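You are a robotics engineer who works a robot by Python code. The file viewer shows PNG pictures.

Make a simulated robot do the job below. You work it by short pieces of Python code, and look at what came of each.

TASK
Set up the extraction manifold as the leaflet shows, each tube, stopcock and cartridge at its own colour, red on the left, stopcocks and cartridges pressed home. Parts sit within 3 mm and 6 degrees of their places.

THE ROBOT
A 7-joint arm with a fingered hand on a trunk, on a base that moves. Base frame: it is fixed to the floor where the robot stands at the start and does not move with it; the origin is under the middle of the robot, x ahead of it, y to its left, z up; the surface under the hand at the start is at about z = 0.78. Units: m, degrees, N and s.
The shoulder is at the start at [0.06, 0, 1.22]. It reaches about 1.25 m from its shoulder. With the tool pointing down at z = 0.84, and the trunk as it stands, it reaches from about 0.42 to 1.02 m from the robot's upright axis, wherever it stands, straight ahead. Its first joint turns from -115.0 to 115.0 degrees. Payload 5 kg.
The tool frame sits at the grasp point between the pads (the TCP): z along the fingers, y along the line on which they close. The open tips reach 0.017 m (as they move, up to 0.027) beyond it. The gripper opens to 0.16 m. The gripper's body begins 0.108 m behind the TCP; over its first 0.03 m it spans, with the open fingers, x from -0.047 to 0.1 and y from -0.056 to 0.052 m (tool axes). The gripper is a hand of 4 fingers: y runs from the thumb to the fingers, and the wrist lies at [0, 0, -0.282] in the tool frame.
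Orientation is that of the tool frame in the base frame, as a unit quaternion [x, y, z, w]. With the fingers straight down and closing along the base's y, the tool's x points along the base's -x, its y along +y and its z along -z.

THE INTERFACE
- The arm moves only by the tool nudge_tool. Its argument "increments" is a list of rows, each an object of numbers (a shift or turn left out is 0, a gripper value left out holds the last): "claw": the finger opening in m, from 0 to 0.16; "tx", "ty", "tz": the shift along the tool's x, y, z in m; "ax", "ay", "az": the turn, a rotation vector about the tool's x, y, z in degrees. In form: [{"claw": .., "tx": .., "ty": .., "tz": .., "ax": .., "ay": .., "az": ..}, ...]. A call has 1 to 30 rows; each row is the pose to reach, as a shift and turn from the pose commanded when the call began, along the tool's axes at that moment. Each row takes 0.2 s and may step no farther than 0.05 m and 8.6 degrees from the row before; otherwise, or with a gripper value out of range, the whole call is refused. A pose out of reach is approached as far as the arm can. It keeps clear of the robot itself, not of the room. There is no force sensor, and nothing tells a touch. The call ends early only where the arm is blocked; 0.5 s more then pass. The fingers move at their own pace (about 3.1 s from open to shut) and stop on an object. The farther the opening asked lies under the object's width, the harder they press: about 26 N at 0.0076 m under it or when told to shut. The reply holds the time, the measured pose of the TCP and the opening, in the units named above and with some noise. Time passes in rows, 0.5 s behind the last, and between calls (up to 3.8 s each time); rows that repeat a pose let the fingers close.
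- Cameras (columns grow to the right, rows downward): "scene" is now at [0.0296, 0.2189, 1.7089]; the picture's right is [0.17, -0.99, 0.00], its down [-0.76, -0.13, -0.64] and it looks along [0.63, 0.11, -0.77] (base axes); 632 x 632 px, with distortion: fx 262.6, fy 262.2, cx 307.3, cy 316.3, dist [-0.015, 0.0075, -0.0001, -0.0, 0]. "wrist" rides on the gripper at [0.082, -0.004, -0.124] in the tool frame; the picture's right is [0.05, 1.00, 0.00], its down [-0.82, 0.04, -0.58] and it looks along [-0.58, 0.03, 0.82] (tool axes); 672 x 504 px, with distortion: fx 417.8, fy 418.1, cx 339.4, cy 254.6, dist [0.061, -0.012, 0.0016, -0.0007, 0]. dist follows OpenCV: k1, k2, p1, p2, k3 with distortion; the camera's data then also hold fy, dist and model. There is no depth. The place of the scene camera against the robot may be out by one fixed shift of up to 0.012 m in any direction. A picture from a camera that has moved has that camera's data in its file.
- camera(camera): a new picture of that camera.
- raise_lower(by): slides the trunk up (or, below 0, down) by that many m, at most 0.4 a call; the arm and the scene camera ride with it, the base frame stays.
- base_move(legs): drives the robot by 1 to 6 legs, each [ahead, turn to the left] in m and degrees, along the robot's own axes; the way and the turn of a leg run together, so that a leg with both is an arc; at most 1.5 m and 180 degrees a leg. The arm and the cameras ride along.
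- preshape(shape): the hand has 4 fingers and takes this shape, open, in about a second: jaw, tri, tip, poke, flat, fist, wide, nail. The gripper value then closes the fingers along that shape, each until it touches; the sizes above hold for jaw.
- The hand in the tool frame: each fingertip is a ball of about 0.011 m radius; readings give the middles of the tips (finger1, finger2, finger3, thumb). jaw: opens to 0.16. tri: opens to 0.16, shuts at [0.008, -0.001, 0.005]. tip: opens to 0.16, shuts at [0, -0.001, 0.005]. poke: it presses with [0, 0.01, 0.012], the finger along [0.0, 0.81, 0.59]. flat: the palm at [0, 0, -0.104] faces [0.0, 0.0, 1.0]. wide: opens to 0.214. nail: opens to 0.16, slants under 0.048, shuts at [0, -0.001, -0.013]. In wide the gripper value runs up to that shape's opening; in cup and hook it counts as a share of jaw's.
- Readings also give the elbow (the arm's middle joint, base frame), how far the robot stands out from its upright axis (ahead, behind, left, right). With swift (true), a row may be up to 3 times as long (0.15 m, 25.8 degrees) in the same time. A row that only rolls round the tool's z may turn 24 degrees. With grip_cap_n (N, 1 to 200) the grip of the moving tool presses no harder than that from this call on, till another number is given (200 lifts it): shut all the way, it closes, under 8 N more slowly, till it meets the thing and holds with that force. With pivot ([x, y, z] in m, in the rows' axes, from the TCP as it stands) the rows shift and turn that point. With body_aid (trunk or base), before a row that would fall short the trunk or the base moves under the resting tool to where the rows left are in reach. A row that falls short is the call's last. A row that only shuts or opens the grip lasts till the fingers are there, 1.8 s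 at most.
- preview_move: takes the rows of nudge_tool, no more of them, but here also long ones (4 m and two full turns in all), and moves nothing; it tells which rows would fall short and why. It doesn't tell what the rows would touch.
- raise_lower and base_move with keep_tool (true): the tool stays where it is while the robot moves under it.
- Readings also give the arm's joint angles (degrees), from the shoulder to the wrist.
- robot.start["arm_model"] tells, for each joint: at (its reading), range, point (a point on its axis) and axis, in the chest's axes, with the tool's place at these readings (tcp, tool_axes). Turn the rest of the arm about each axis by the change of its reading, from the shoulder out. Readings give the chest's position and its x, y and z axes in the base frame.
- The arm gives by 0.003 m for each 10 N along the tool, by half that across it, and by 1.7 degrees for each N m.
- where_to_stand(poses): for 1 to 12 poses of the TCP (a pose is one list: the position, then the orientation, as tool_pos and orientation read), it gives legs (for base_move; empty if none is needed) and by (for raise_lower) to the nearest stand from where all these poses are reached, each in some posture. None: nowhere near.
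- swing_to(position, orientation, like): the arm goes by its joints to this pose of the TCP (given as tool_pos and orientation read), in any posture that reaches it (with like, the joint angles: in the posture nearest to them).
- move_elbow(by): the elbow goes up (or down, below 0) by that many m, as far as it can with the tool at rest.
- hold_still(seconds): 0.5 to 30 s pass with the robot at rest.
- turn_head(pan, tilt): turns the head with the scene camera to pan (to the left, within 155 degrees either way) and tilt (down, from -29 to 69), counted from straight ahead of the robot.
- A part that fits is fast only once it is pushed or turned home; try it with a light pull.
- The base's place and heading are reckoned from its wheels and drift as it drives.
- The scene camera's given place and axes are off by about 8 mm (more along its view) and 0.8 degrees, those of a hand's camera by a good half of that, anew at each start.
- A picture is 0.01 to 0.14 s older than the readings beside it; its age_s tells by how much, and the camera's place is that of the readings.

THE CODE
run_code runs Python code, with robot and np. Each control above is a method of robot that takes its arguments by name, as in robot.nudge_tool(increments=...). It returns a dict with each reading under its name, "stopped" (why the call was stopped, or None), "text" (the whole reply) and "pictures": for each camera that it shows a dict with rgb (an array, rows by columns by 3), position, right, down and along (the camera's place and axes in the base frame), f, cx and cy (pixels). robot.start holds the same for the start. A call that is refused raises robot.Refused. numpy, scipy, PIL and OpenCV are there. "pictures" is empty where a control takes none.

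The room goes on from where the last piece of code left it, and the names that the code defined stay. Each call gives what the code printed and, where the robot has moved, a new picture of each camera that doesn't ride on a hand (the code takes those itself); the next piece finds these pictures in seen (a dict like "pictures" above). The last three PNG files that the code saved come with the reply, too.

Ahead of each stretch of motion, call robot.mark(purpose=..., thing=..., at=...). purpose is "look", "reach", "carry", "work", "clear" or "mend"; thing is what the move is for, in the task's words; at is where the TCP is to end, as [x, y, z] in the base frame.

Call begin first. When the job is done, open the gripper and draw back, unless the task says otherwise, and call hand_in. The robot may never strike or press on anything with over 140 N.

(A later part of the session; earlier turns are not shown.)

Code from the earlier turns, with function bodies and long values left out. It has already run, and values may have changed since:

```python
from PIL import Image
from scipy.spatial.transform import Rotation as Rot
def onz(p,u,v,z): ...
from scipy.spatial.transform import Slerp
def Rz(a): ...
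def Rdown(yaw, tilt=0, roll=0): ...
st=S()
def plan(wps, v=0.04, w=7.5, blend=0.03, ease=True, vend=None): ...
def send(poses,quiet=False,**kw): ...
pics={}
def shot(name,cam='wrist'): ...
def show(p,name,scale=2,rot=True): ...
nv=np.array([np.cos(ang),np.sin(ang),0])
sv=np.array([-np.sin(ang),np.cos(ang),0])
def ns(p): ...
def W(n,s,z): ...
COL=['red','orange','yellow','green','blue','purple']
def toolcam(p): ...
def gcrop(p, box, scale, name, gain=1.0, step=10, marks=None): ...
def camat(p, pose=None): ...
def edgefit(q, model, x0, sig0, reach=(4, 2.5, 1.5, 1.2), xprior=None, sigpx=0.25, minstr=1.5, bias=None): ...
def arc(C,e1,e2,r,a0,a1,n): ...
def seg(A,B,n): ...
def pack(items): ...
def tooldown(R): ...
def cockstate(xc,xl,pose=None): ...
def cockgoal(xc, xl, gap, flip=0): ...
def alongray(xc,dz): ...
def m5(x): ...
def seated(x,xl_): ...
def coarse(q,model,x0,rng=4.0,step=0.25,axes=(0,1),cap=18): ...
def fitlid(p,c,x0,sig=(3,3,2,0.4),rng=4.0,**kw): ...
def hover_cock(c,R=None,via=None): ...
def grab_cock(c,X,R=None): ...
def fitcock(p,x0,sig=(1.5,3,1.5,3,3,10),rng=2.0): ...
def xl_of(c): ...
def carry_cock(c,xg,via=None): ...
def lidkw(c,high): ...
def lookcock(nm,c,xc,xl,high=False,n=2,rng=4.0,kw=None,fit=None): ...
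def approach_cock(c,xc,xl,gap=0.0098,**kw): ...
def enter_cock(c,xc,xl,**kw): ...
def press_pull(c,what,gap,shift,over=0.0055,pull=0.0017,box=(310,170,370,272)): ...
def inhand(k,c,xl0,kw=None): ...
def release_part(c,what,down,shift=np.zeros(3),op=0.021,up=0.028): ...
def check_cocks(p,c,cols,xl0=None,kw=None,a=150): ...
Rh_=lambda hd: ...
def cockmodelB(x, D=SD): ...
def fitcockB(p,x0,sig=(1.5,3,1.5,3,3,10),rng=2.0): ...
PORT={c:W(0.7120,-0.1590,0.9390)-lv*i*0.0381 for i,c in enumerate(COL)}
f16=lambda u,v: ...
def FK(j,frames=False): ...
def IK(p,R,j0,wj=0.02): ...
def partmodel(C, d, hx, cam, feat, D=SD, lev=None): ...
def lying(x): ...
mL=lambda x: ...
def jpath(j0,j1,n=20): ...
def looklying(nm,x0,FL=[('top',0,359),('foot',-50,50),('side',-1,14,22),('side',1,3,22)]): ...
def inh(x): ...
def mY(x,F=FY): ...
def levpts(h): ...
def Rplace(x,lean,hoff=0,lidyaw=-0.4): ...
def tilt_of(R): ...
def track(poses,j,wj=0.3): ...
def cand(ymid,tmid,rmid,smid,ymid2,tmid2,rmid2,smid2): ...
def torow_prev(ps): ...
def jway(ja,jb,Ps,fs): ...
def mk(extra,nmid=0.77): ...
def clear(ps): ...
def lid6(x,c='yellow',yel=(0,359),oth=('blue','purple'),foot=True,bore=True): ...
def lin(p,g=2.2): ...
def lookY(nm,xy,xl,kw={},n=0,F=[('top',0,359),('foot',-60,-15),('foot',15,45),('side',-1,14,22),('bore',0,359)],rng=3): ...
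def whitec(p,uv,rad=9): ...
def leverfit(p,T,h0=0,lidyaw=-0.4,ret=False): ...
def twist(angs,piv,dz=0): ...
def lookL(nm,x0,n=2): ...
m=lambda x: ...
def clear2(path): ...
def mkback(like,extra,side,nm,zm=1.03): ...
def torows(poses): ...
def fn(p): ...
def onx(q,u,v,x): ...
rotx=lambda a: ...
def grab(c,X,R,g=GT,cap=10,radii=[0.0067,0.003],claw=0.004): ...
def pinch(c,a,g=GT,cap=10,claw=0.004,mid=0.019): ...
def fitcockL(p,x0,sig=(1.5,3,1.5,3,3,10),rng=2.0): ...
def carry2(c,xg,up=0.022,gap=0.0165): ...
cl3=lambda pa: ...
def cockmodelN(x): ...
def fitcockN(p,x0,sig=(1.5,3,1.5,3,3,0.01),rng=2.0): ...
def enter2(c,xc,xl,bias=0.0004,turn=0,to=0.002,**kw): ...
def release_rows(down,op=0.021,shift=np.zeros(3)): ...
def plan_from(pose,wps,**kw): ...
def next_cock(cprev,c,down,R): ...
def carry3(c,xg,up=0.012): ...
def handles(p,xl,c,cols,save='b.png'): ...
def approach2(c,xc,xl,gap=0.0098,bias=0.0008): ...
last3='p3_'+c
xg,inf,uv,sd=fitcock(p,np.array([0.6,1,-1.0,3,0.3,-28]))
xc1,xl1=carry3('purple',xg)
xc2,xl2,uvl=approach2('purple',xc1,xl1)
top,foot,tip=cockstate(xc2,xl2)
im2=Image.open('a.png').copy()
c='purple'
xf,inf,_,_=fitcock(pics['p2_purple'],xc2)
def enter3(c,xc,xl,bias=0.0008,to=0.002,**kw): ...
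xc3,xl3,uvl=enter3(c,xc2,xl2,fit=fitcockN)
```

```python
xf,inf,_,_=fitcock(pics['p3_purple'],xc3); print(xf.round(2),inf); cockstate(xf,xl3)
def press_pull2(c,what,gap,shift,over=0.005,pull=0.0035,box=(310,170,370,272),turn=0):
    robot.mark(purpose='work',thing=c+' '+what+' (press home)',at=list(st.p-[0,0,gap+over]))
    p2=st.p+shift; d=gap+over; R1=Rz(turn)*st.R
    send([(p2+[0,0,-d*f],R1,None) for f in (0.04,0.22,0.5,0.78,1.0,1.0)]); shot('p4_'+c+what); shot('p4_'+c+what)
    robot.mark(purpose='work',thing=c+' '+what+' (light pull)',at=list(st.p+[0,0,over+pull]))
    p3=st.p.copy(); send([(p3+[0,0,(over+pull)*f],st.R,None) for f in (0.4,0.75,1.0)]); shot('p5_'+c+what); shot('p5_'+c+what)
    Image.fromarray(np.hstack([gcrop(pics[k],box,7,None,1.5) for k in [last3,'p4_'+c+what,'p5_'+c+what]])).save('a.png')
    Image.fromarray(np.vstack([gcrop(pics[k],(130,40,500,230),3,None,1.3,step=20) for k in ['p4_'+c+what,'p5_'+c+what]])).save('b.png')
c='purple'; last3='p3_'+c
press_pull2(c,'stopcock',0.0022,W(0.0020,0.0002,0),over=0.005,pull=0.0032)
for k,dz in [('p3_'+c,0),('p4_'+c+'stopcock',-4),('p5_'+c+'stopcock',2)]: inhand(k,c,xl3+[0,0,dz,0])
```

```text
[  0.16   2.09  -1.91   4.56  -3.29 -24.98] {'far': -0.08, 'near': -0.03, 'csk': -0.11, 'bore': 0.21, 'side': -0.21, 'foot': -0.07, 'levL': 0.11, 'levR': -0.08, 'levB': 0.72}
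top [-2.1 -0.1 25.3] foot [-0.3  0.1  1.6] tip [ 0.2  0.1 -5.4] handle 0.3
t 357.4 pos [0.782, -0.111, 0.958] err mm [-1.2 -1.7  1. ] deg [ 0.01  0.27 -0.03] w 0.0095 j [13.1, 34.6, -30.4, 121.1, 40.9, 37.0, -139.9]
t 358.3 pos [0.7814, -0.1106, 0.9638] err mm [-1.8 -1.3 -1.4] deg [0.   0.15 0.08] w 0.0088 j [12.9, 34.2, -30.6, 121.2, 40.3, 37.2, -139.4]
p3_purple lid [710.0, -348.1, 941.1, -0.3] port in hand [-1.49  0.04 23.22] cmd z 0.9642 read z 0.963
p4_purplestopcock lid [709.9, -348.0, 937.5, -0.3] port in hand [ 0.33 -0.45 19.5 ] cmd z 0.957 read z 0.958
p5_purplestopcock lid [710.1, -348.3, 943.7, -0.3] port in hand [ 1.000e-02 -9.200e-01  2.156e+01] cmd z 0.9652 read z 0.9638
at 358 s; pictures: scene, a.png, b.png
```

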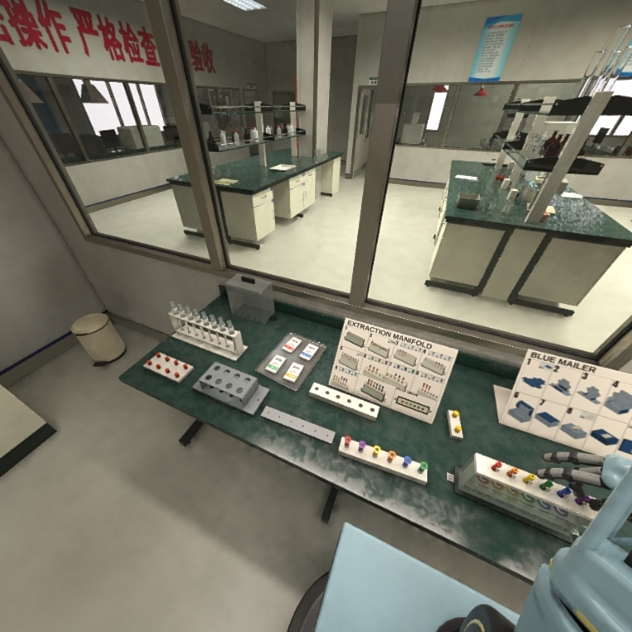

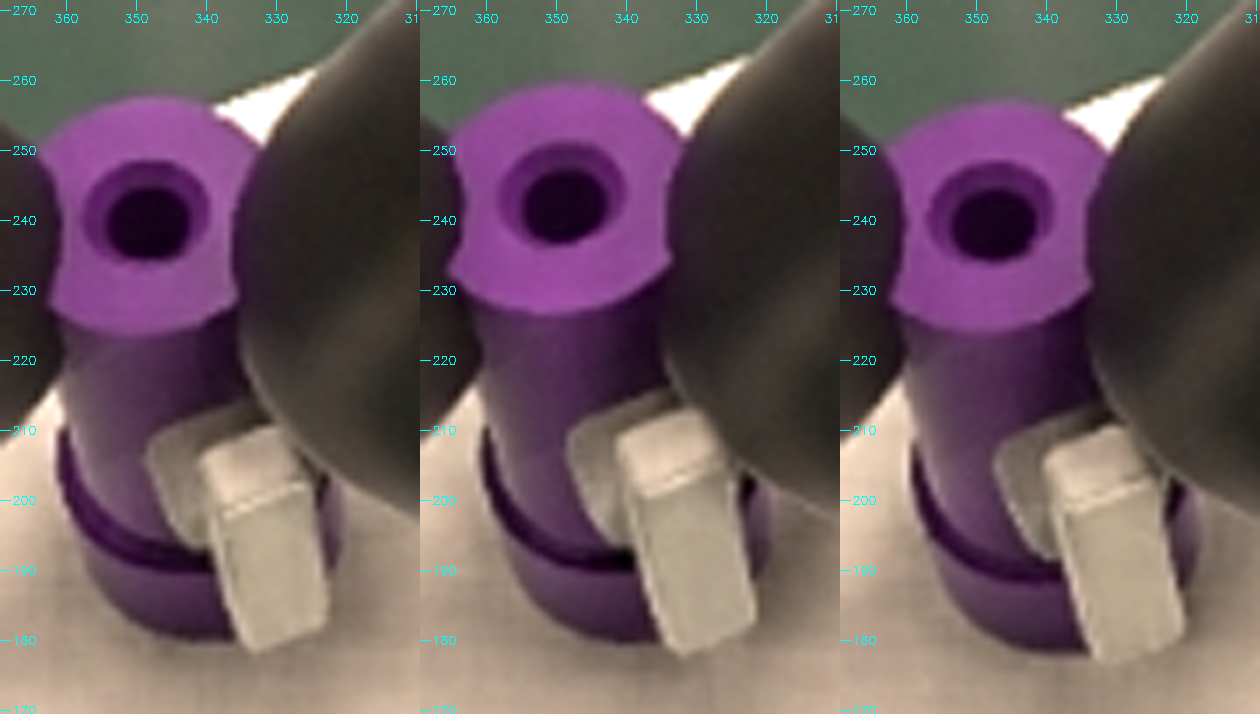

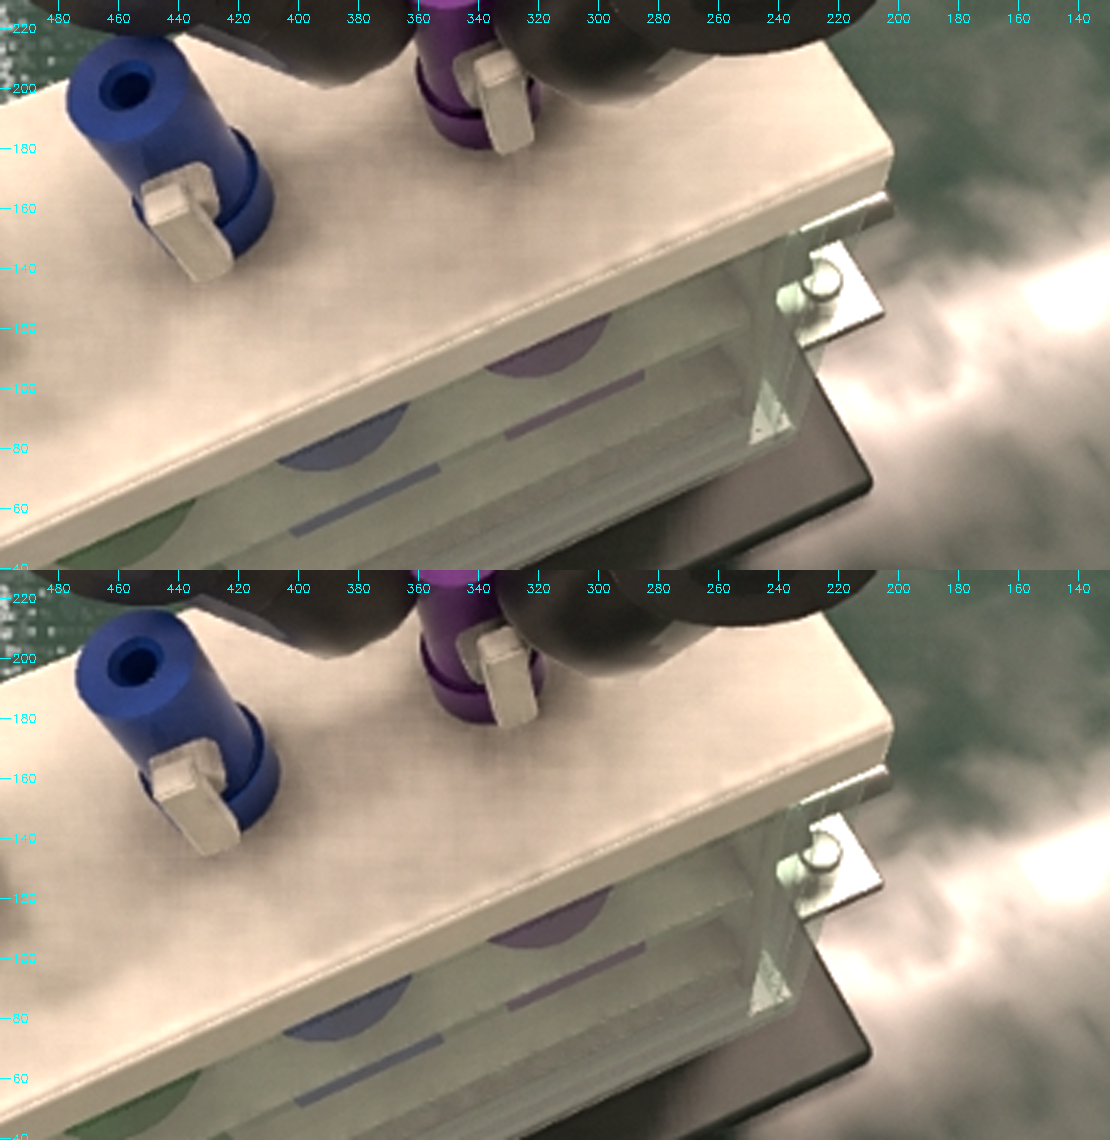

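```python
CT={k:W(n_,s_,0.8605) for k,n_,s_ in [('green',0.6807,0.008),('blue',0.6772,0.0555),('orange',0.673,0.1036),('yellow',0.6695,0.1514),('purple',0.666,0.198),('red',0.663,0.246)]}
RC=Rdown(18.3-50)*rotx(-2.0); GC=np.array([0.0013,0.0006,-0.0075])
robot.mark(purpose='clear',thing='purple stopcock',at=list(st.p+[0,0,0.014]))
send(release_rows(0.0036),quiet=True); shot('p7_purple')
c='red'; tgt=CT[c]-RC.apply(GC); robot.mark(purpose='reach',thing='red cartridge',at=list(tgt)); s0=st.p@sv
wps=[(W(0.708,s0+0.03,1.004),Slerp([0,1],Rot.concatenate([st.R,RC]))(0.15),0.024),(W(0.70,-0.09,1.004),Slerp([0,1],Rot.concatenate([st.R,RC]))(0.7),0.030),(tgt+W(0.004,-0.07,0.085),RC,0.032),(tgt+[0,0,0.036],RC,0.032,0.03)]
ps=plan(wps,v=0.046,blend=0.035); t=torow_prev(ps); print(len(ps),cl3(ps),t); assert t.startswith('every')
r=send(ps); print(r['fingertips']); shot('hc_red'); p=shot('hc_red'); show(p,'a.png',2,True); gcrop(p,(280,120,410,280),7,'b.png',1.5)
p=pics['p7_purple']; xl_,inf,_,_=fitlid(p,'purple',xl3,feat=['pfoot'],extra=[('blue',0,222,275),('green',0,222,275)],near=(-0.025,-0.135)); print(xl_.round(2),inf); handles(p,xl_,'purple',[('purple',0),('blue',0)],'c.png')
```

```text
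16 {'lid': 0.045, 'cart': 0.004, 'leaf': 0.127} every row is in reach
t 364.5 pos [0.551, 0.4439, 0.8875] err mm [-2.2  3.1 -1.5] deg [-0.06  0.11 -0.24] w 0.031 j [-59.6, 38.1, -26.6, 130.7, 53.7, 20.2, -53.8]
[[0.0302, 0.1241, -0.0145], [0.0002, 0.0255, 0.0069], [-0.0297, 0.1239, -0.0149], [0.0, -0.0283, 0.0041]]
[ 7.0970e+02 -3.4791e+02  9.4072e+02 -3.4000e-01] {'pfoot': -0.02, 'lnear': 0.02, 'blue0': -0.02, 'green0': 0.02}
purple top off [-0.3  0.1  0. ] 0.993 handle [-0.3   4.6  12.89  1.93  2.03]
blue top off [-0.3 -0.   0. ] 0.991 handle [-0.69  4.6  12.85  1.9   2.26]
at 364 s; pictures: scene, a.png, b.png, c.png
```

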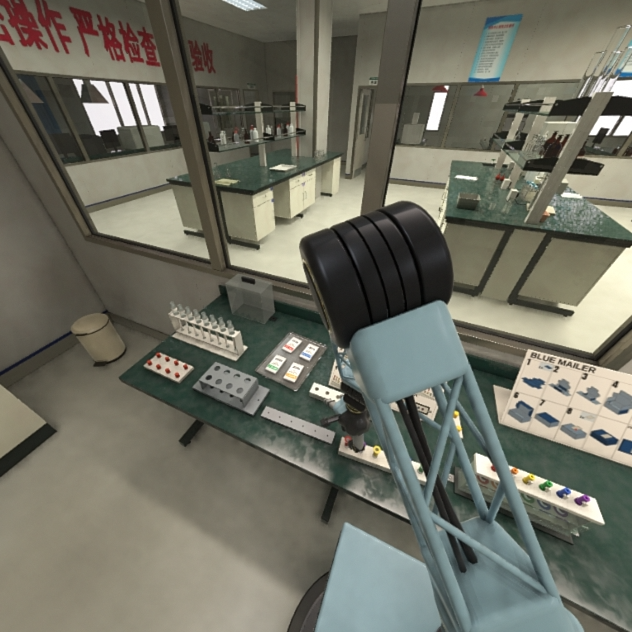

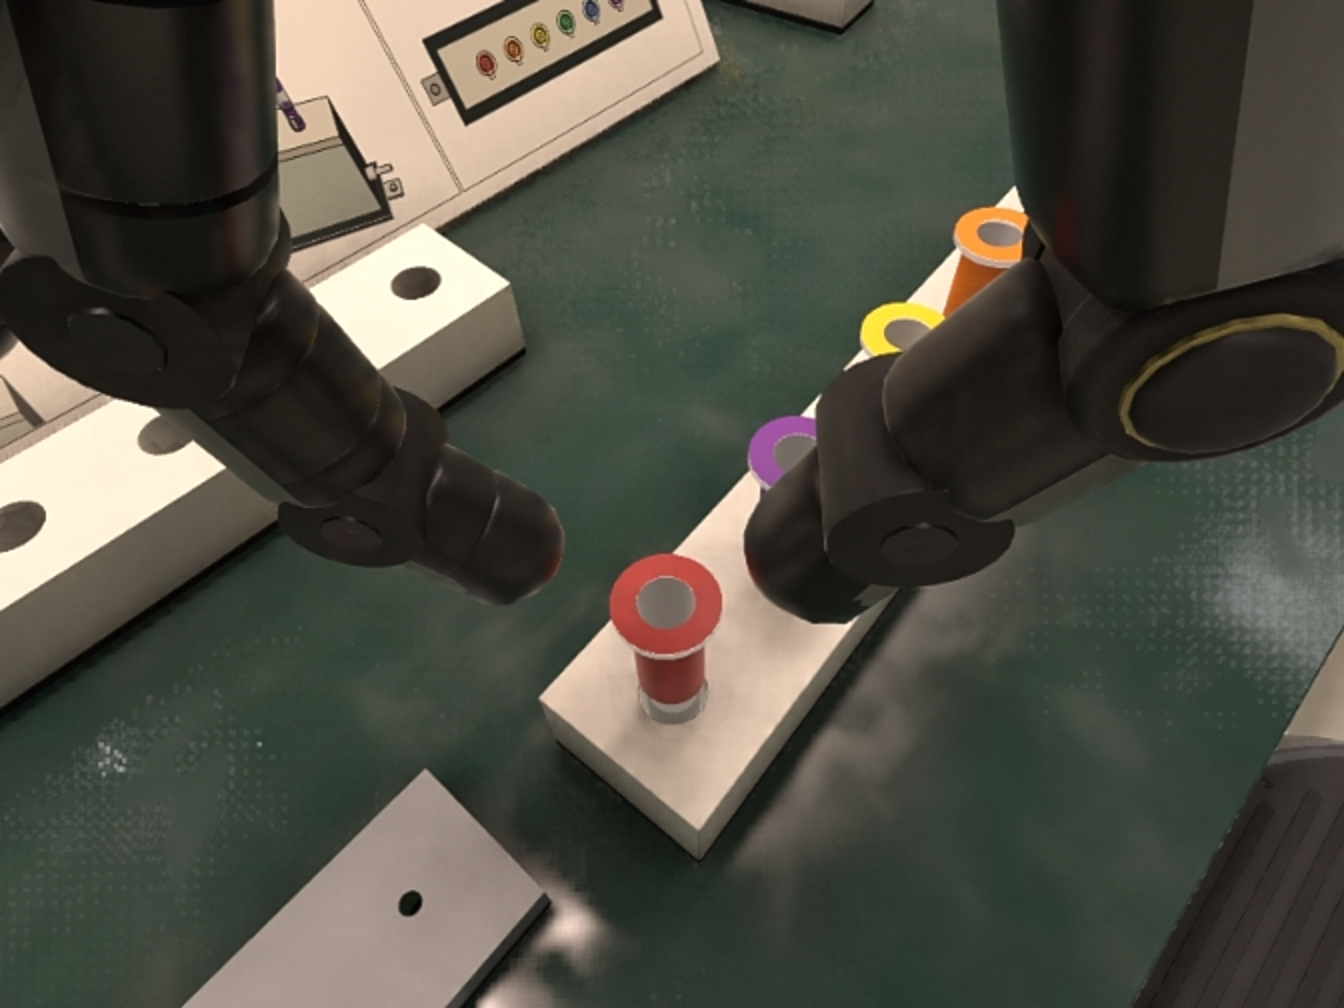

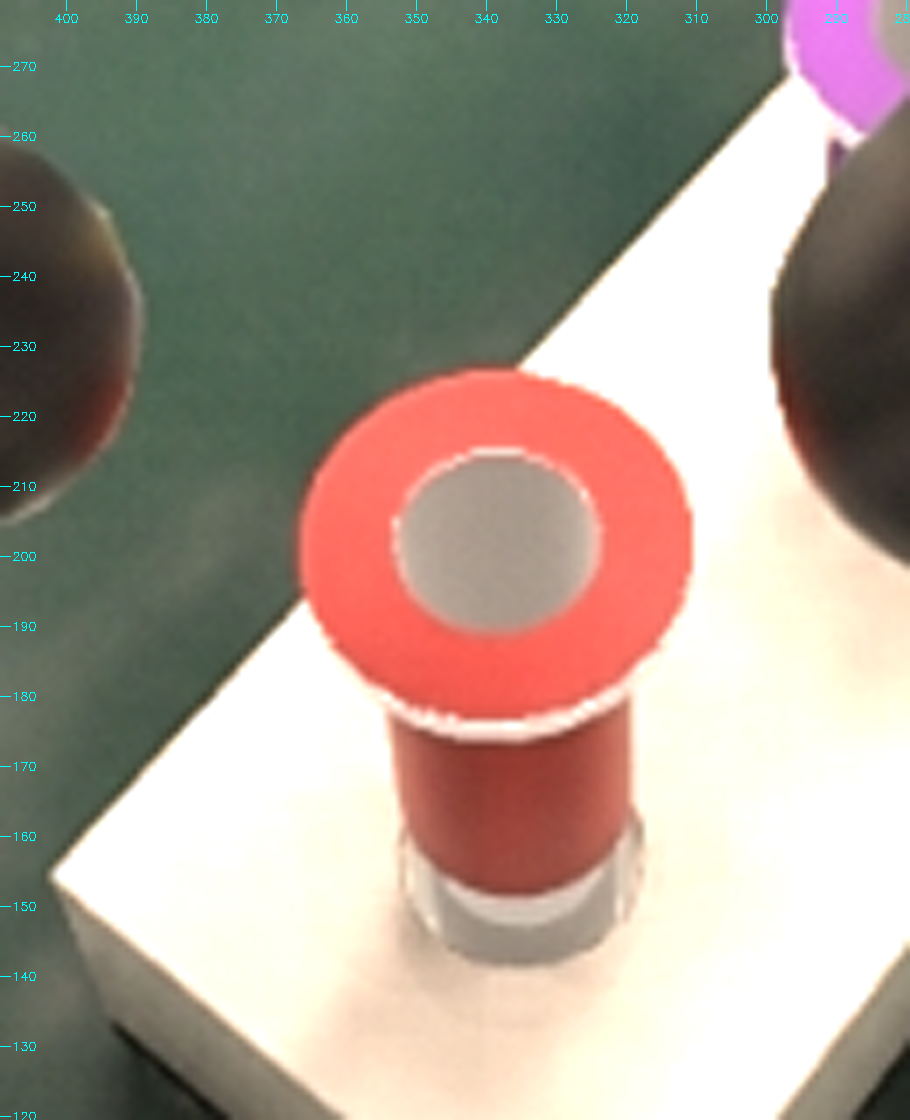

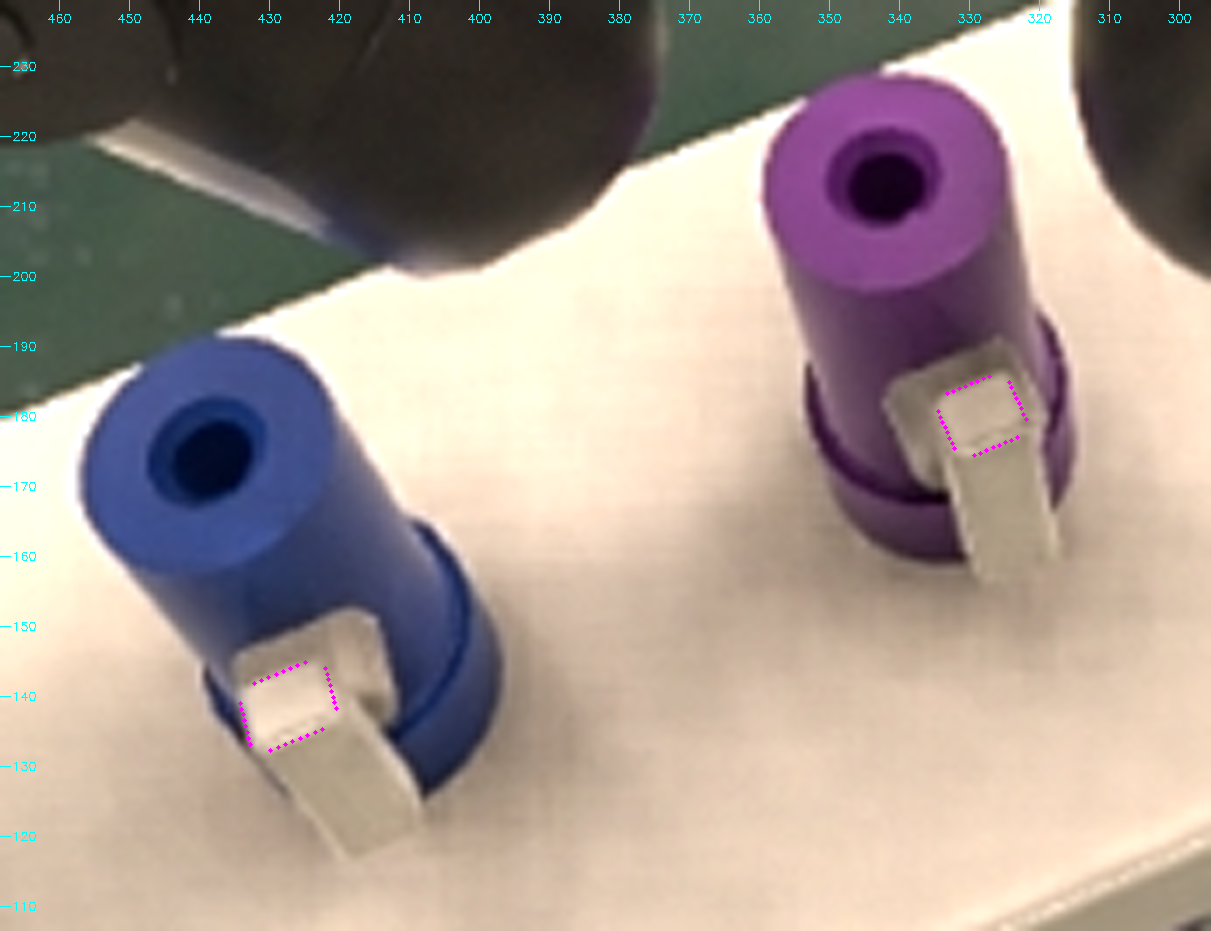

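```python
CD=dict(rf=10.5,ri=5.5,th=2.0,rb=7.0,l1=35.0)
def cartmodel(C,d,cam,feat,D):
    c=cam-C; cr=c-(c@d)*d; e1=cr/np.linalg.norm(cr); e2=np.cross(d,e1); u=lambda a:np.cos(np.radians(a))*e1+np.sin(np.radians(a))*e2; it=[]; m=1e-3
    for f in feat:
        k=f[0]; n_=lambda:max(6,int((f[2]-f[1])/6))
        if k=='fl': it.append(('fl%d'%f[1],arc(C,e1,e2,D['rf']*m,f[1],f[2],n_())))
        if k=='in': it.append(('in%d'%f[1],arc(C,e1,e2,D['ri']*m,f[1],f[2],n_())))
        if k=='fb': it.append(('fb',arc(C+d*D['th']*m,e1,e2,D['rf']*m,f[1],f[2],n_())))
        if k=='lab': it.append(('lab',arc(C+d*D['l1']*m,e1,e2,D['rb']*m,f[1],f[2],n_())))
        if k=='ring': it.append((f[3],arc(C+d*D['z'+f[3]]*m,e1,e2,D['r'+f[3]]*m,f[1],f[2],n_())))
        if k=='side':
            r_=D[f[4]] if len(f)>4 else D['rb']; da=np.degrees(np.arccos(r_*m/np.linalg.norm(cr)))
            it.append(('side%d_%d'%(f[1],f[2]),seg(C+u(f[1]*da)*r_*m+d*f[2]*m,C+u(f[1]*da)*r_*m+d*f[3]*m,12)))
    return pack(it)
def axis_w(x): return Rot.from_rotvec(nv*x[3]+sv*x[4],degrees=True).apply([0,0,-1.])
FC=[('fl',0,359),('in',-70,70),('fb',-30,30),('lab',-60,60),('side',1,20,33),('side',-1,20,33)]
p=pics['hc_red']; q=camat(p)
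def mW(x,q=q,F=FC): return cartmodel(W(*(x[:3]*1e-3)),axis_w(x),q['position'],F,dict(zip(['rf','ri','th','rb','l1'],x[5:])))
x0=np.r_[ns(onz(q,338.5,201.5,0.8605))*1e3,0,0,10.5,5.5,2,7,35]
x,inf,uv,sd=edgefit(camat(lin(p,1.8)),mW,x0,[3,3,0.01,1,1,1,1,1,1,5],reach=(4,3,2,1.5),minstr=0.5); print(x.round(2).tolist(),inf,sd.round(2)); xr0=x
gcrop(p,(290,130,390,240),10,'a.png',1.2,marks=uv)
```

```text
[664.28, 243.54, 860.5, 0.35, 0.42, 11.42, 6.02, 2.33, 7.87, 33.9] {'fl0': 0.01, 'in-70': 0.01, 'fb': -0.02, 'lab': 0.01, 'side1_20': 0.06, 'side-1_20': 0.07} [0.02 0.02 0.01 0.25 0.26 0.02 0.03 0.1  0.03 0.45]
at 364 s; pictures: a.png
```

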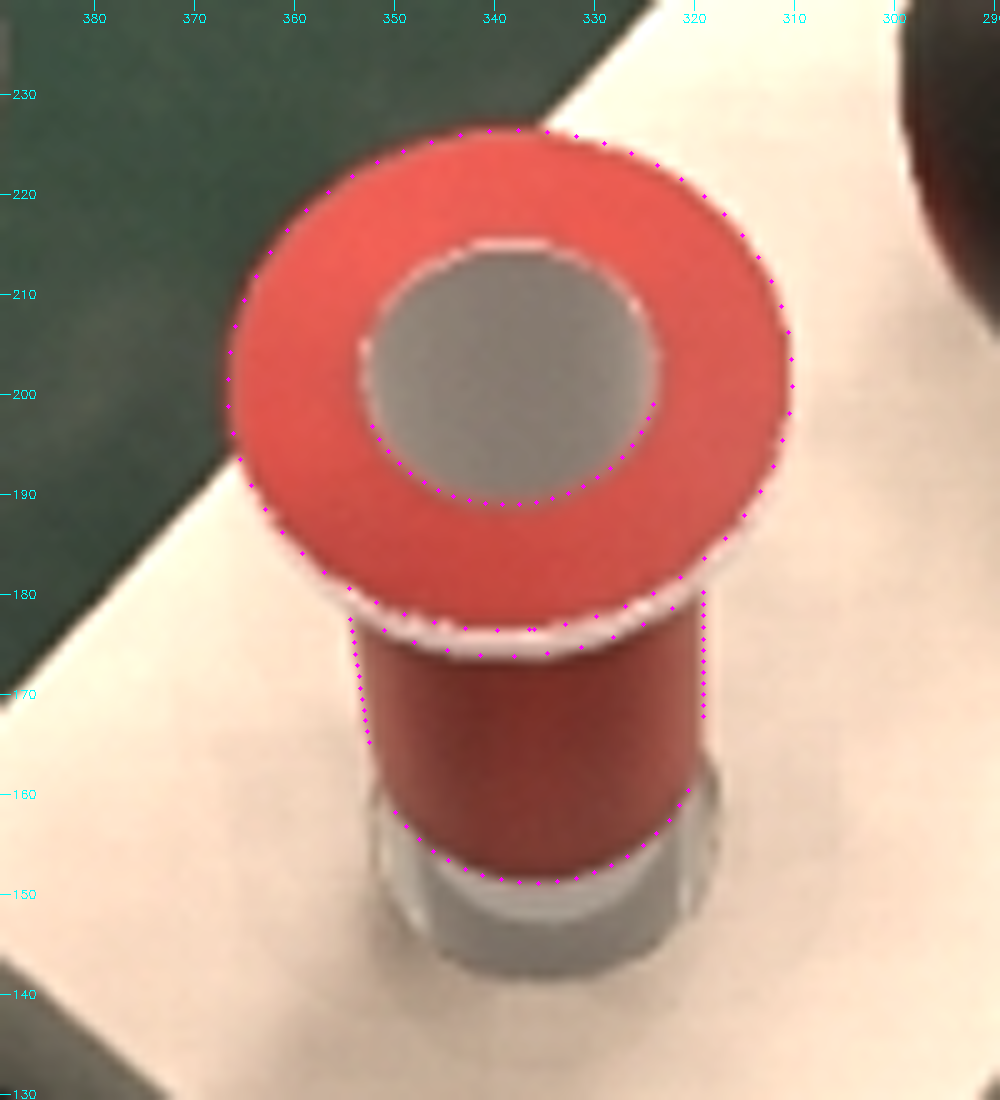

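```python
CD=dict(rf=11.3,ri=5.96,th=2.3,rb=7.79,l1=33.6)
GC=np.array([0.0012,0.0010,-0.0110])
def axis_t(x): return Rot.from_rotvec([x[3],x[4],0],degrees=True).apply([0,0,1.])
def fitcartW(p,X0,F=FC,rng=5):
    q=camat(p); m=lambda x:cartmodel(W(*(x[:3]*1e-3)),axis_w(x),q['position'],F,CD); x0=np.r_[ns(X0)*1e3,0,0]
    y=coarse(q,lambda x:cartmodel(W(*(x[:3]*1e-3)),axis_w(x),q['position'],F[:2],CD),x0,rng,0.25)
    return edgefit(camat(lin(p,1.8)),m,y,[3,3,3,1,1],reach=(3,2,1.5),minstr=0.5)
def fitcartT(p,x0,F=FC,sig=(3,3,3,3,3),rng=3,D=None):
    D=D or CD; TC=toolcam(p); m=lambda x:cartmodel(x[:3]*1e-3,axis_t(x),TC['position'],F,D)
    y=coarse(TC,lambda x:cartmodel(x[:3]*1e-3,axis_t(x),TC['position'],[f for f in F if f[0] in('fl','in')],D),x0,rng,0.2)
    y=coarse(TC,m,y,4,0.2,axes=(3,4))
    return edgefit(toolcam(lin(p,1.8)),m,y,sig,reach=(2.5,1.5,1.2),minstr=0.4)
x,inf,uv,sd=fitcartW(pics['hc_red'],CT['red']); print(x.round(2),inf); X=W(*(x[:3]*1e-3))
def down_cart(c,X,R):
    tgt=X-R.apply(GC)
    send([(tgt+[0,0,dz],R,None) for dz in (0.031,0.021,0.011,0.003,0)])
    shot('gc0_'+c); p=shot('gc0_'+c)
    x,inf,uv,sd=fitcartT(p,np.r_[GC*1e3,2,0],F=FG0,rng=4); print(x.round(2),inf,sd.round(2))
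    gcrop(p,(285,160,400,300),8,'a.png',1.3,marks=uv); return x
FG0=[('fl',0,359),('in',-70,70),('fb',-30,30),('lab',-60,60),('side',1,22,33),('side',-1,22,33)]
xa=down_cart('red',X,RC); show(pics['gc0_red'],'b.png',2,True)
```

```text
[6.6367e+02 2.4411e+02 8.6204e+02 3.2000e-01 3.9000e-01] {'fl0': 0.01, 'in-70': 0.01, 'fb': -0.02, 'lab': 0.01, 'side1_20': 0.07, 'side-1_20': 0.05}
t 365.9 pos [0.5548, 0.4389, 0.85] err mm [ 0.6 -0.1 -1. ] deg [-0.17  0.14 -0.13] w 0.031 j [-53.5, 41.3, -20.1, 130.4, 59.2, 15.4, -60.4]
[  3.49   3.98 -10.56   2.09   0.55] {'fl0': 0.01, 'in-70': 0.01, 'fb': -0.05, 'lab': -0.0, 'side1_22': 0.03, 'side-1_22': -0.06} [0.07 0.02 0.1  0.05 0.06]
at 366 s; pictures: scene, a.png, b.png
```

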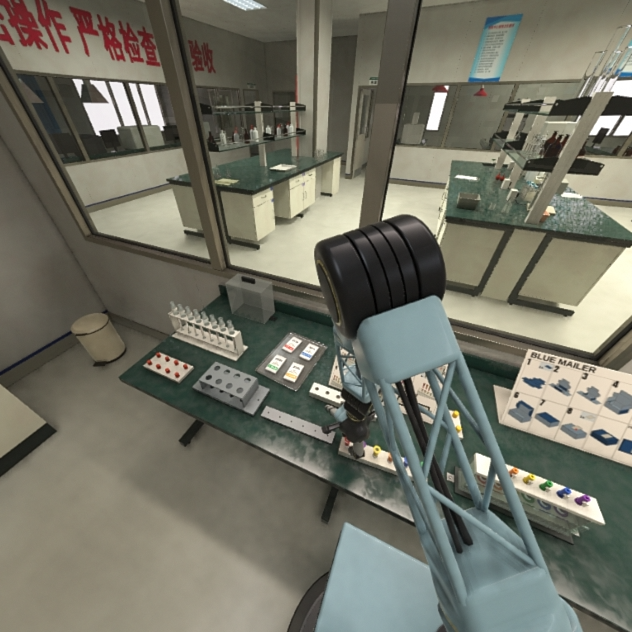

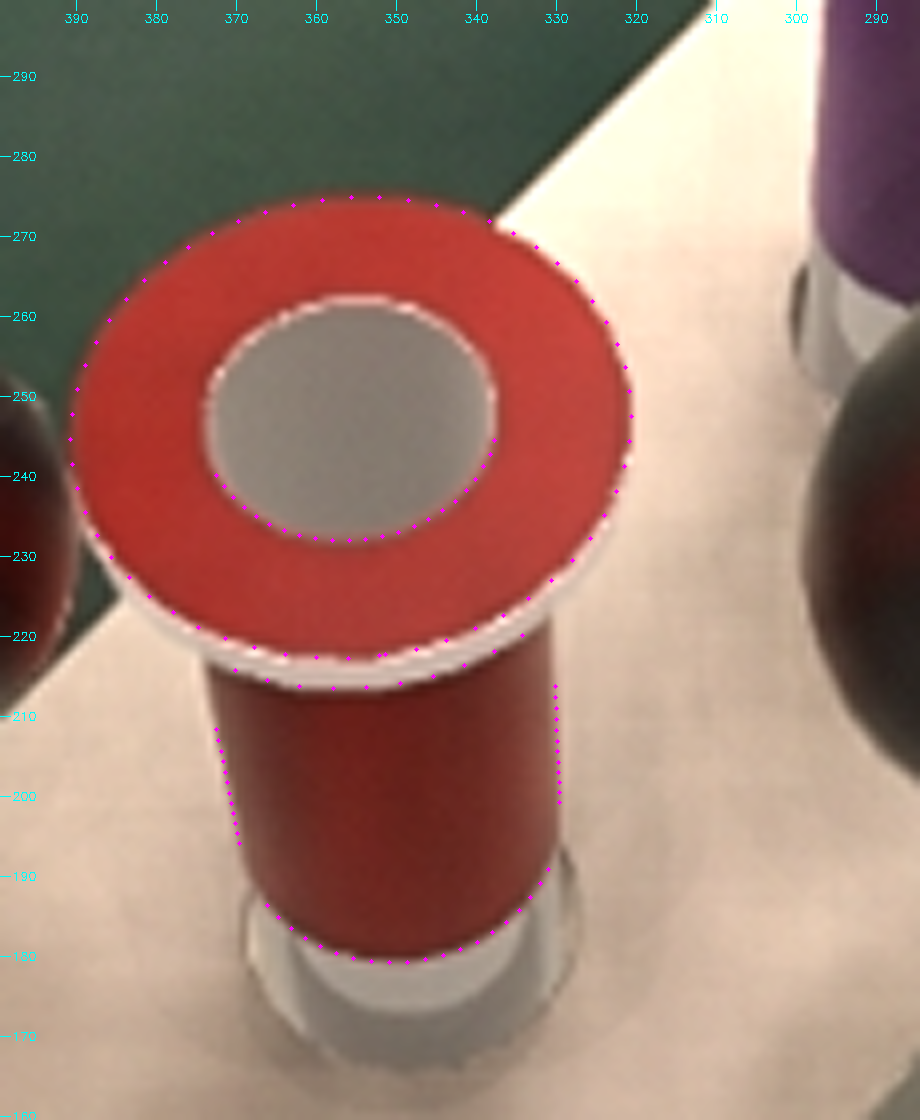

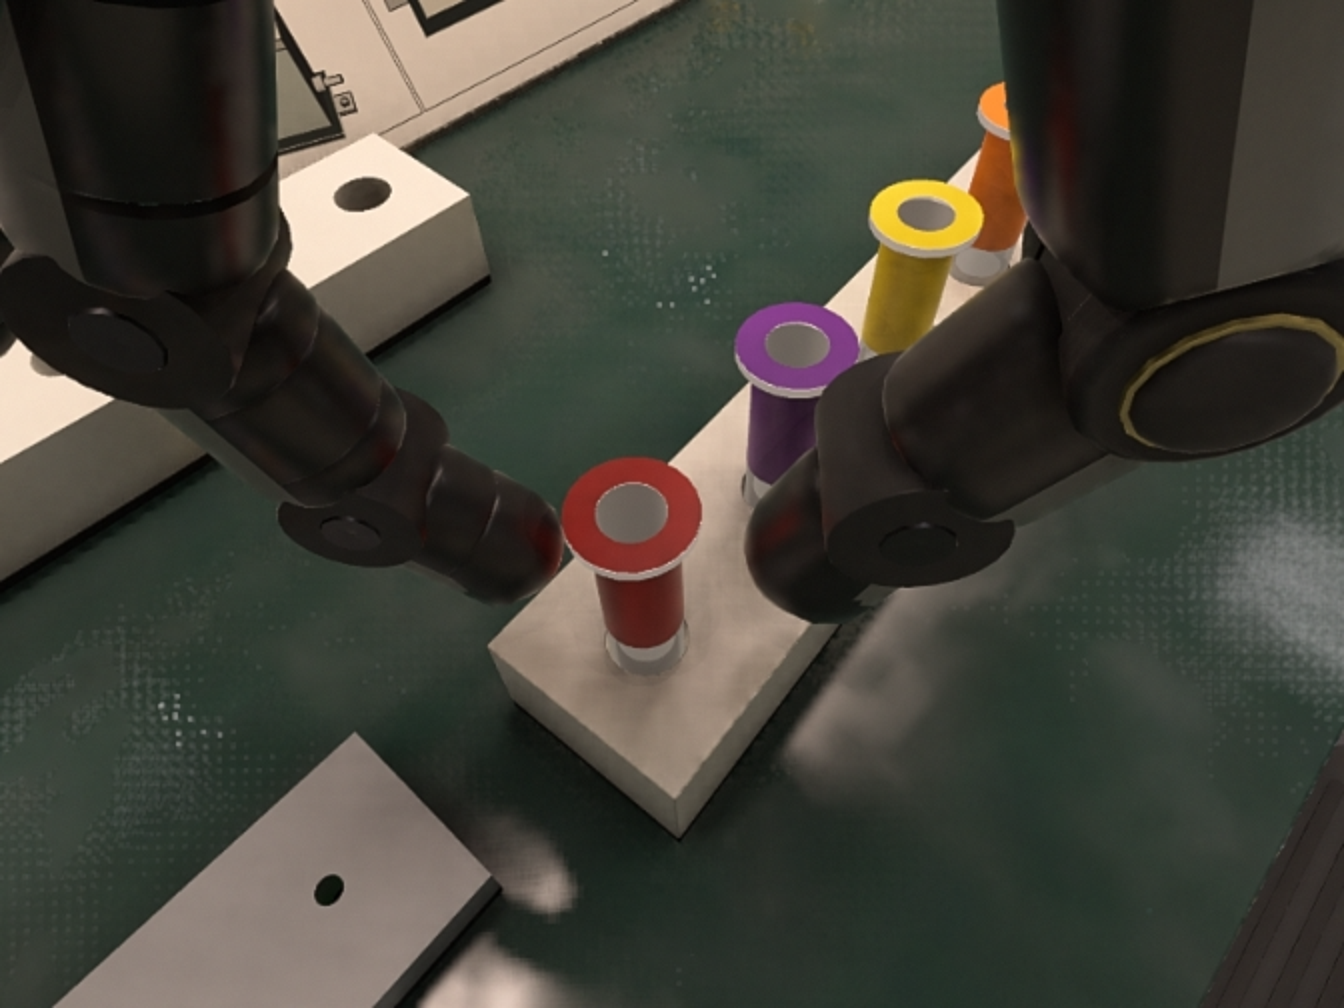

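```python
def barrel_at(x,z=5.0):
    d=axis_t(x); return x[:3]+d*(z-x[2])/d[2]
PC=np.array([1.3,0.4,5.0])
def pinch_cart(c,x,cap=10):
    e=(barrel_at(x)-PC)*1e-3; p1=st.p+st.R.apply(e)
    if np.linalg.norm(e)>0.0012:
        send([(st.p+st.R.apply(e*0.7),st.R,0.028),(p1,st.R,0.024)])
        shot('gc1_'+c); p=shot('gc1_'+c); x0=x.copy(); x0[:3]-=e*1e3
        x,inf,uv,sd=fitcartT(p,x0,F=FG1,rng=3); e=(barrel_at(x)-PC)*1e-3; print('second look',x.round(2),(e*1e3).round(2),inf)
        assert np.abs(e).max()<0.003
        p1=st.p+st.R.apply(e*0.8)
    x0=x.copy(); x0[:3]-=e*1e3
    r=send([(p1,st.R,0.021),(p1,st.R,0.006)],grip_cap_n=cap); print(r['fingertips'])
    shot('gc2_'+c); p=shot('gc2_'+c)
    x,inf,uv,sd=fitcartT(p,x0,F=FG2,rng=3); print(x.round(2),barrel_at(x).round(2),inf,sd.round(2))
    Image.fromarray(np.hstack([gcrop(p,(300,160,390,290),8,None,1.4),gcrop(p,(300,160,390,290),8,None,1.4,marks=uv)])).save('a.png'); return x
FG1=[('fl',-60,60),('fl',110,250),('in',-70,70),('fb',-30,30),('lab',-60,60),('side',1,26,33),('side',-1,26,33)]
FG2=[('fl',-50,50),('fl',120,240),('in',-70,70),('fb',-30,30),('lab',-65,65)]
xg=pinch_cart('red',xa)
```

```text
t 366.8 pos [0.5543, 0.4429, 0.8499] err mm [ 0.6  0.1 -1.2] deg [-0.17  0.14 -0.13] w 0.0227 j [-53.9, 41.6, -20.3, 130.0, 59.0, 15.7, -59.8]
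second look [  1.88   0.21 -11.83   2.05   0.53] [ 0.74 -0.79 -0.  ] {'fl-60': 0.08, 'fl110': -0.02, 'in-70': 0.01, 'fb': -0.09, 'lab': -0.02, 'side1_26': 0.01, 'side-1_26': 0.06}
t 368.3 pos [0.5524, 0.4427, 0.8509] err mm [-0.5  0.1 -0.2] deg [ 0.02 -0.03 -0.1 ] w 0.0112 j [-54.1, 41.5, -20.3, 130.1, 59.0, 15.6, -59.7]
[[0.0296, 0.1127, -0.0044], [0.0003, 0.0148, 0.0063], [-0.0299, 0.1133, -0.0047], [-0.0002, -0.0183, 0.0043]]
[  0.53   0.72 -11.98   3.01   0.48] [ 0.67 -0.18  5.  ] {'fl-50': 0.02, 'fl120': -0.01, 'in-70': 0.04, 'fb': -0.02, 'lab': -0.01} [0.08 0.02 0.12 0.08 0.06]
at 368 s; pictures: scene, a.png
```

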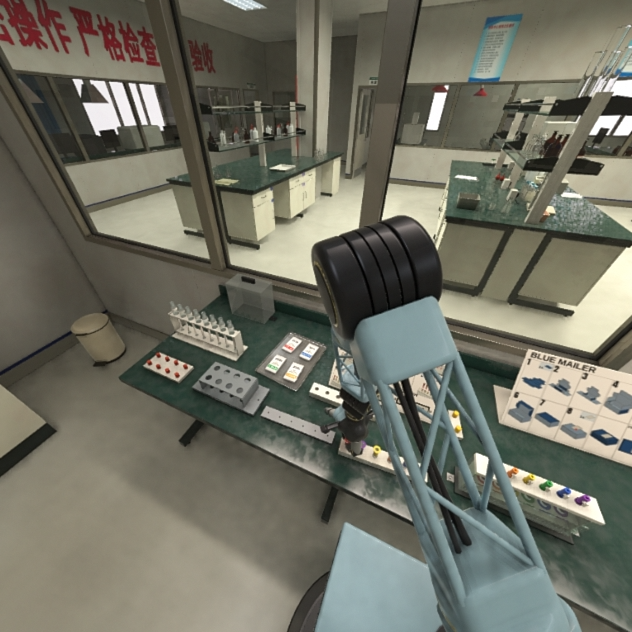

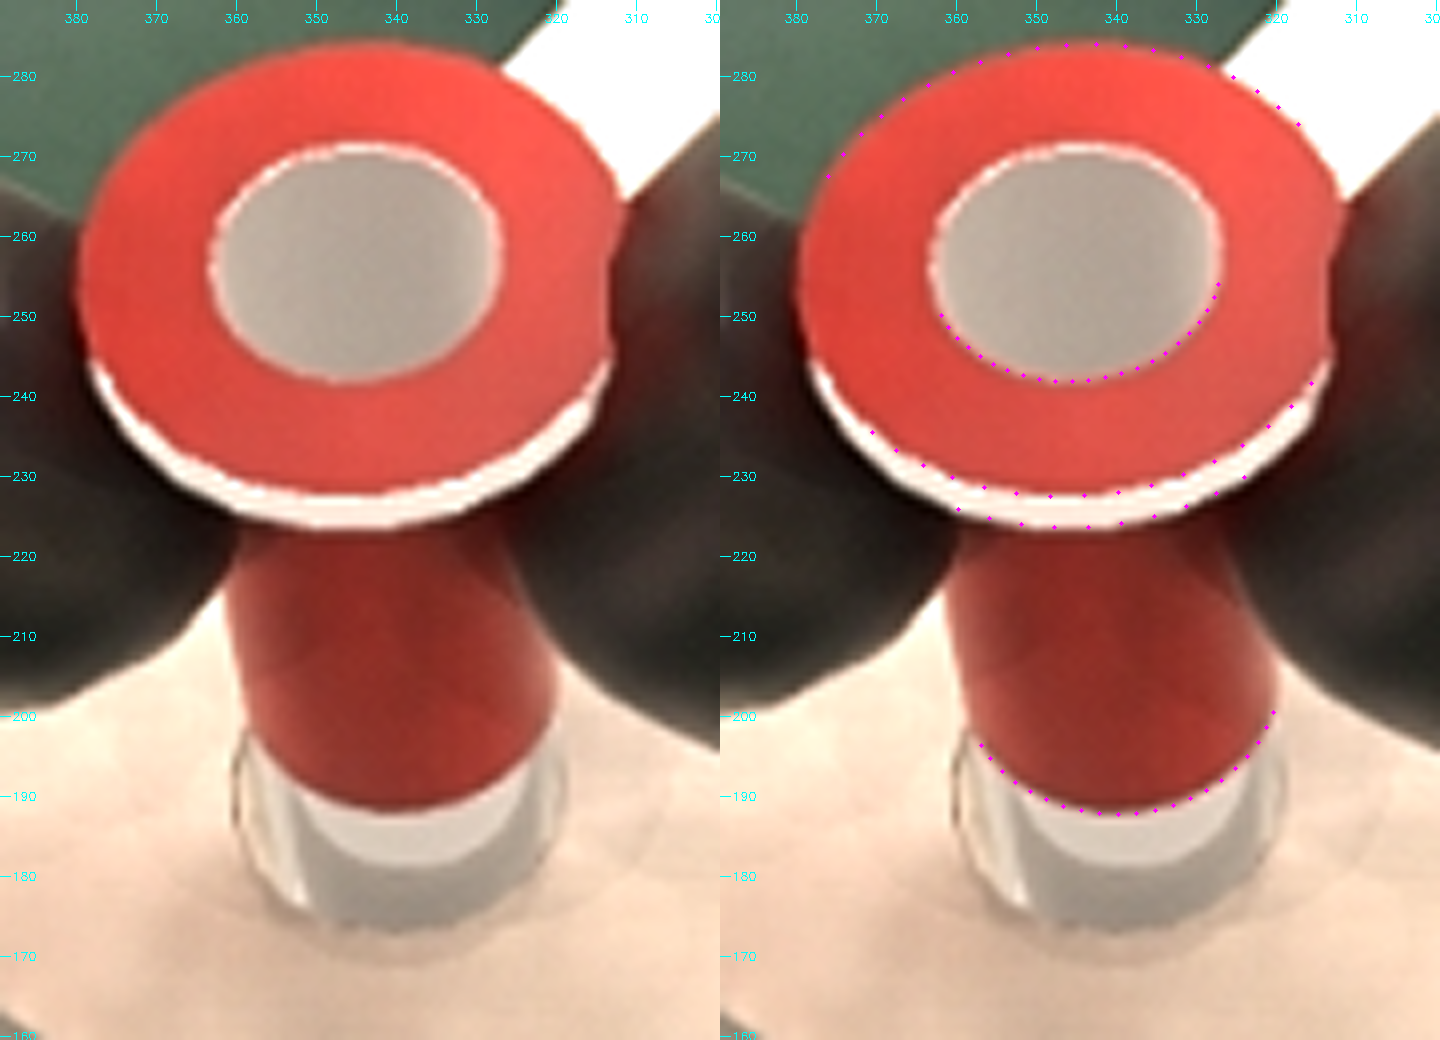

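```python
STOP={k:PORT[k]+W(-0.001,0.001,0.0240) for k in COL}
def cartgoal(x,T,gap,L,yaw=-50):
    Rr=Rot.from_rotvec([x[3],x[4],0],degrees=True); Rg=Rdown(18.3+yaw)*Rr.inv()
    return T+[0,0,gap]-Rg.apply(x[:3]*1e-3+axis_t(x)*L),Rg
def carry_cart(c,xg,L,gap):
    xe=xg.copy(); xe[3]=max(xe[3],3.3)
    hov,Rh=cartgoal(xe,STOP[c],gap,L); p0=st.p.copy(); R0_=st.R; sh=hov@sv; nh=hov@nv
    wps=[(p0+[0,0,0.034],R0_,None,0.014),(p0+[0,0,0.085],R0_,None,0.035)]
    if c=='red': wps+=[(W(0.70,-0.06,hov[2]+0.012),Rh,None),(hov+[0,0,0.008],Rh,None),(hov,Rh,None,0.012)]
    else: wps+=[(W(0.668,min(-0.06,p0@sv-0.06),1.066),Rh,None),(W(nh-0.042,sh+0.02,1.066),Rh,None),(hov+W(-0.004,-0.002,0.012),Rh,None,0.03),(hov,Rh,None,0.012)]
    ps=plan(wps,v=0.046,blend=0.02); t=torow_prev(ps[:30]); print(len(ps),t); assert t.startswith('every')
    robot.mark(purpose='carry',thing=c+' cartridge',at=list(hov-[0,0,gap+0.006]))
    r=send(ps); print(r['fingertips']); shot('c1_'+c); return xe,shot('c1_'+c)
xe,p=carry_cart('red',xg,0.078,0.010); show(p,'b.png',2,True); gcrop(p,(290,110,400,295),6,'a.png',1.3)
```

```text
15 every row is in reach
t 371.9 pos [0.7258, 0.0761, 1.0393] err mm [0.6 3.2 0.3] deg [-0.06  0.01 -0.35] w 0.0112 j [-26.6, 21.3, -48.0, 133.4, 33.5, 34.5, -87.9]
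[[0.0298, 0.0937, 0.0045], [0.0003, 0.0148, 0.0063], [-0.0299, 0.0949, 0.0051], [-0.0002, -0.0183, 0.0043]]
at 372 s; pictures: scene, b.png, a.png
```

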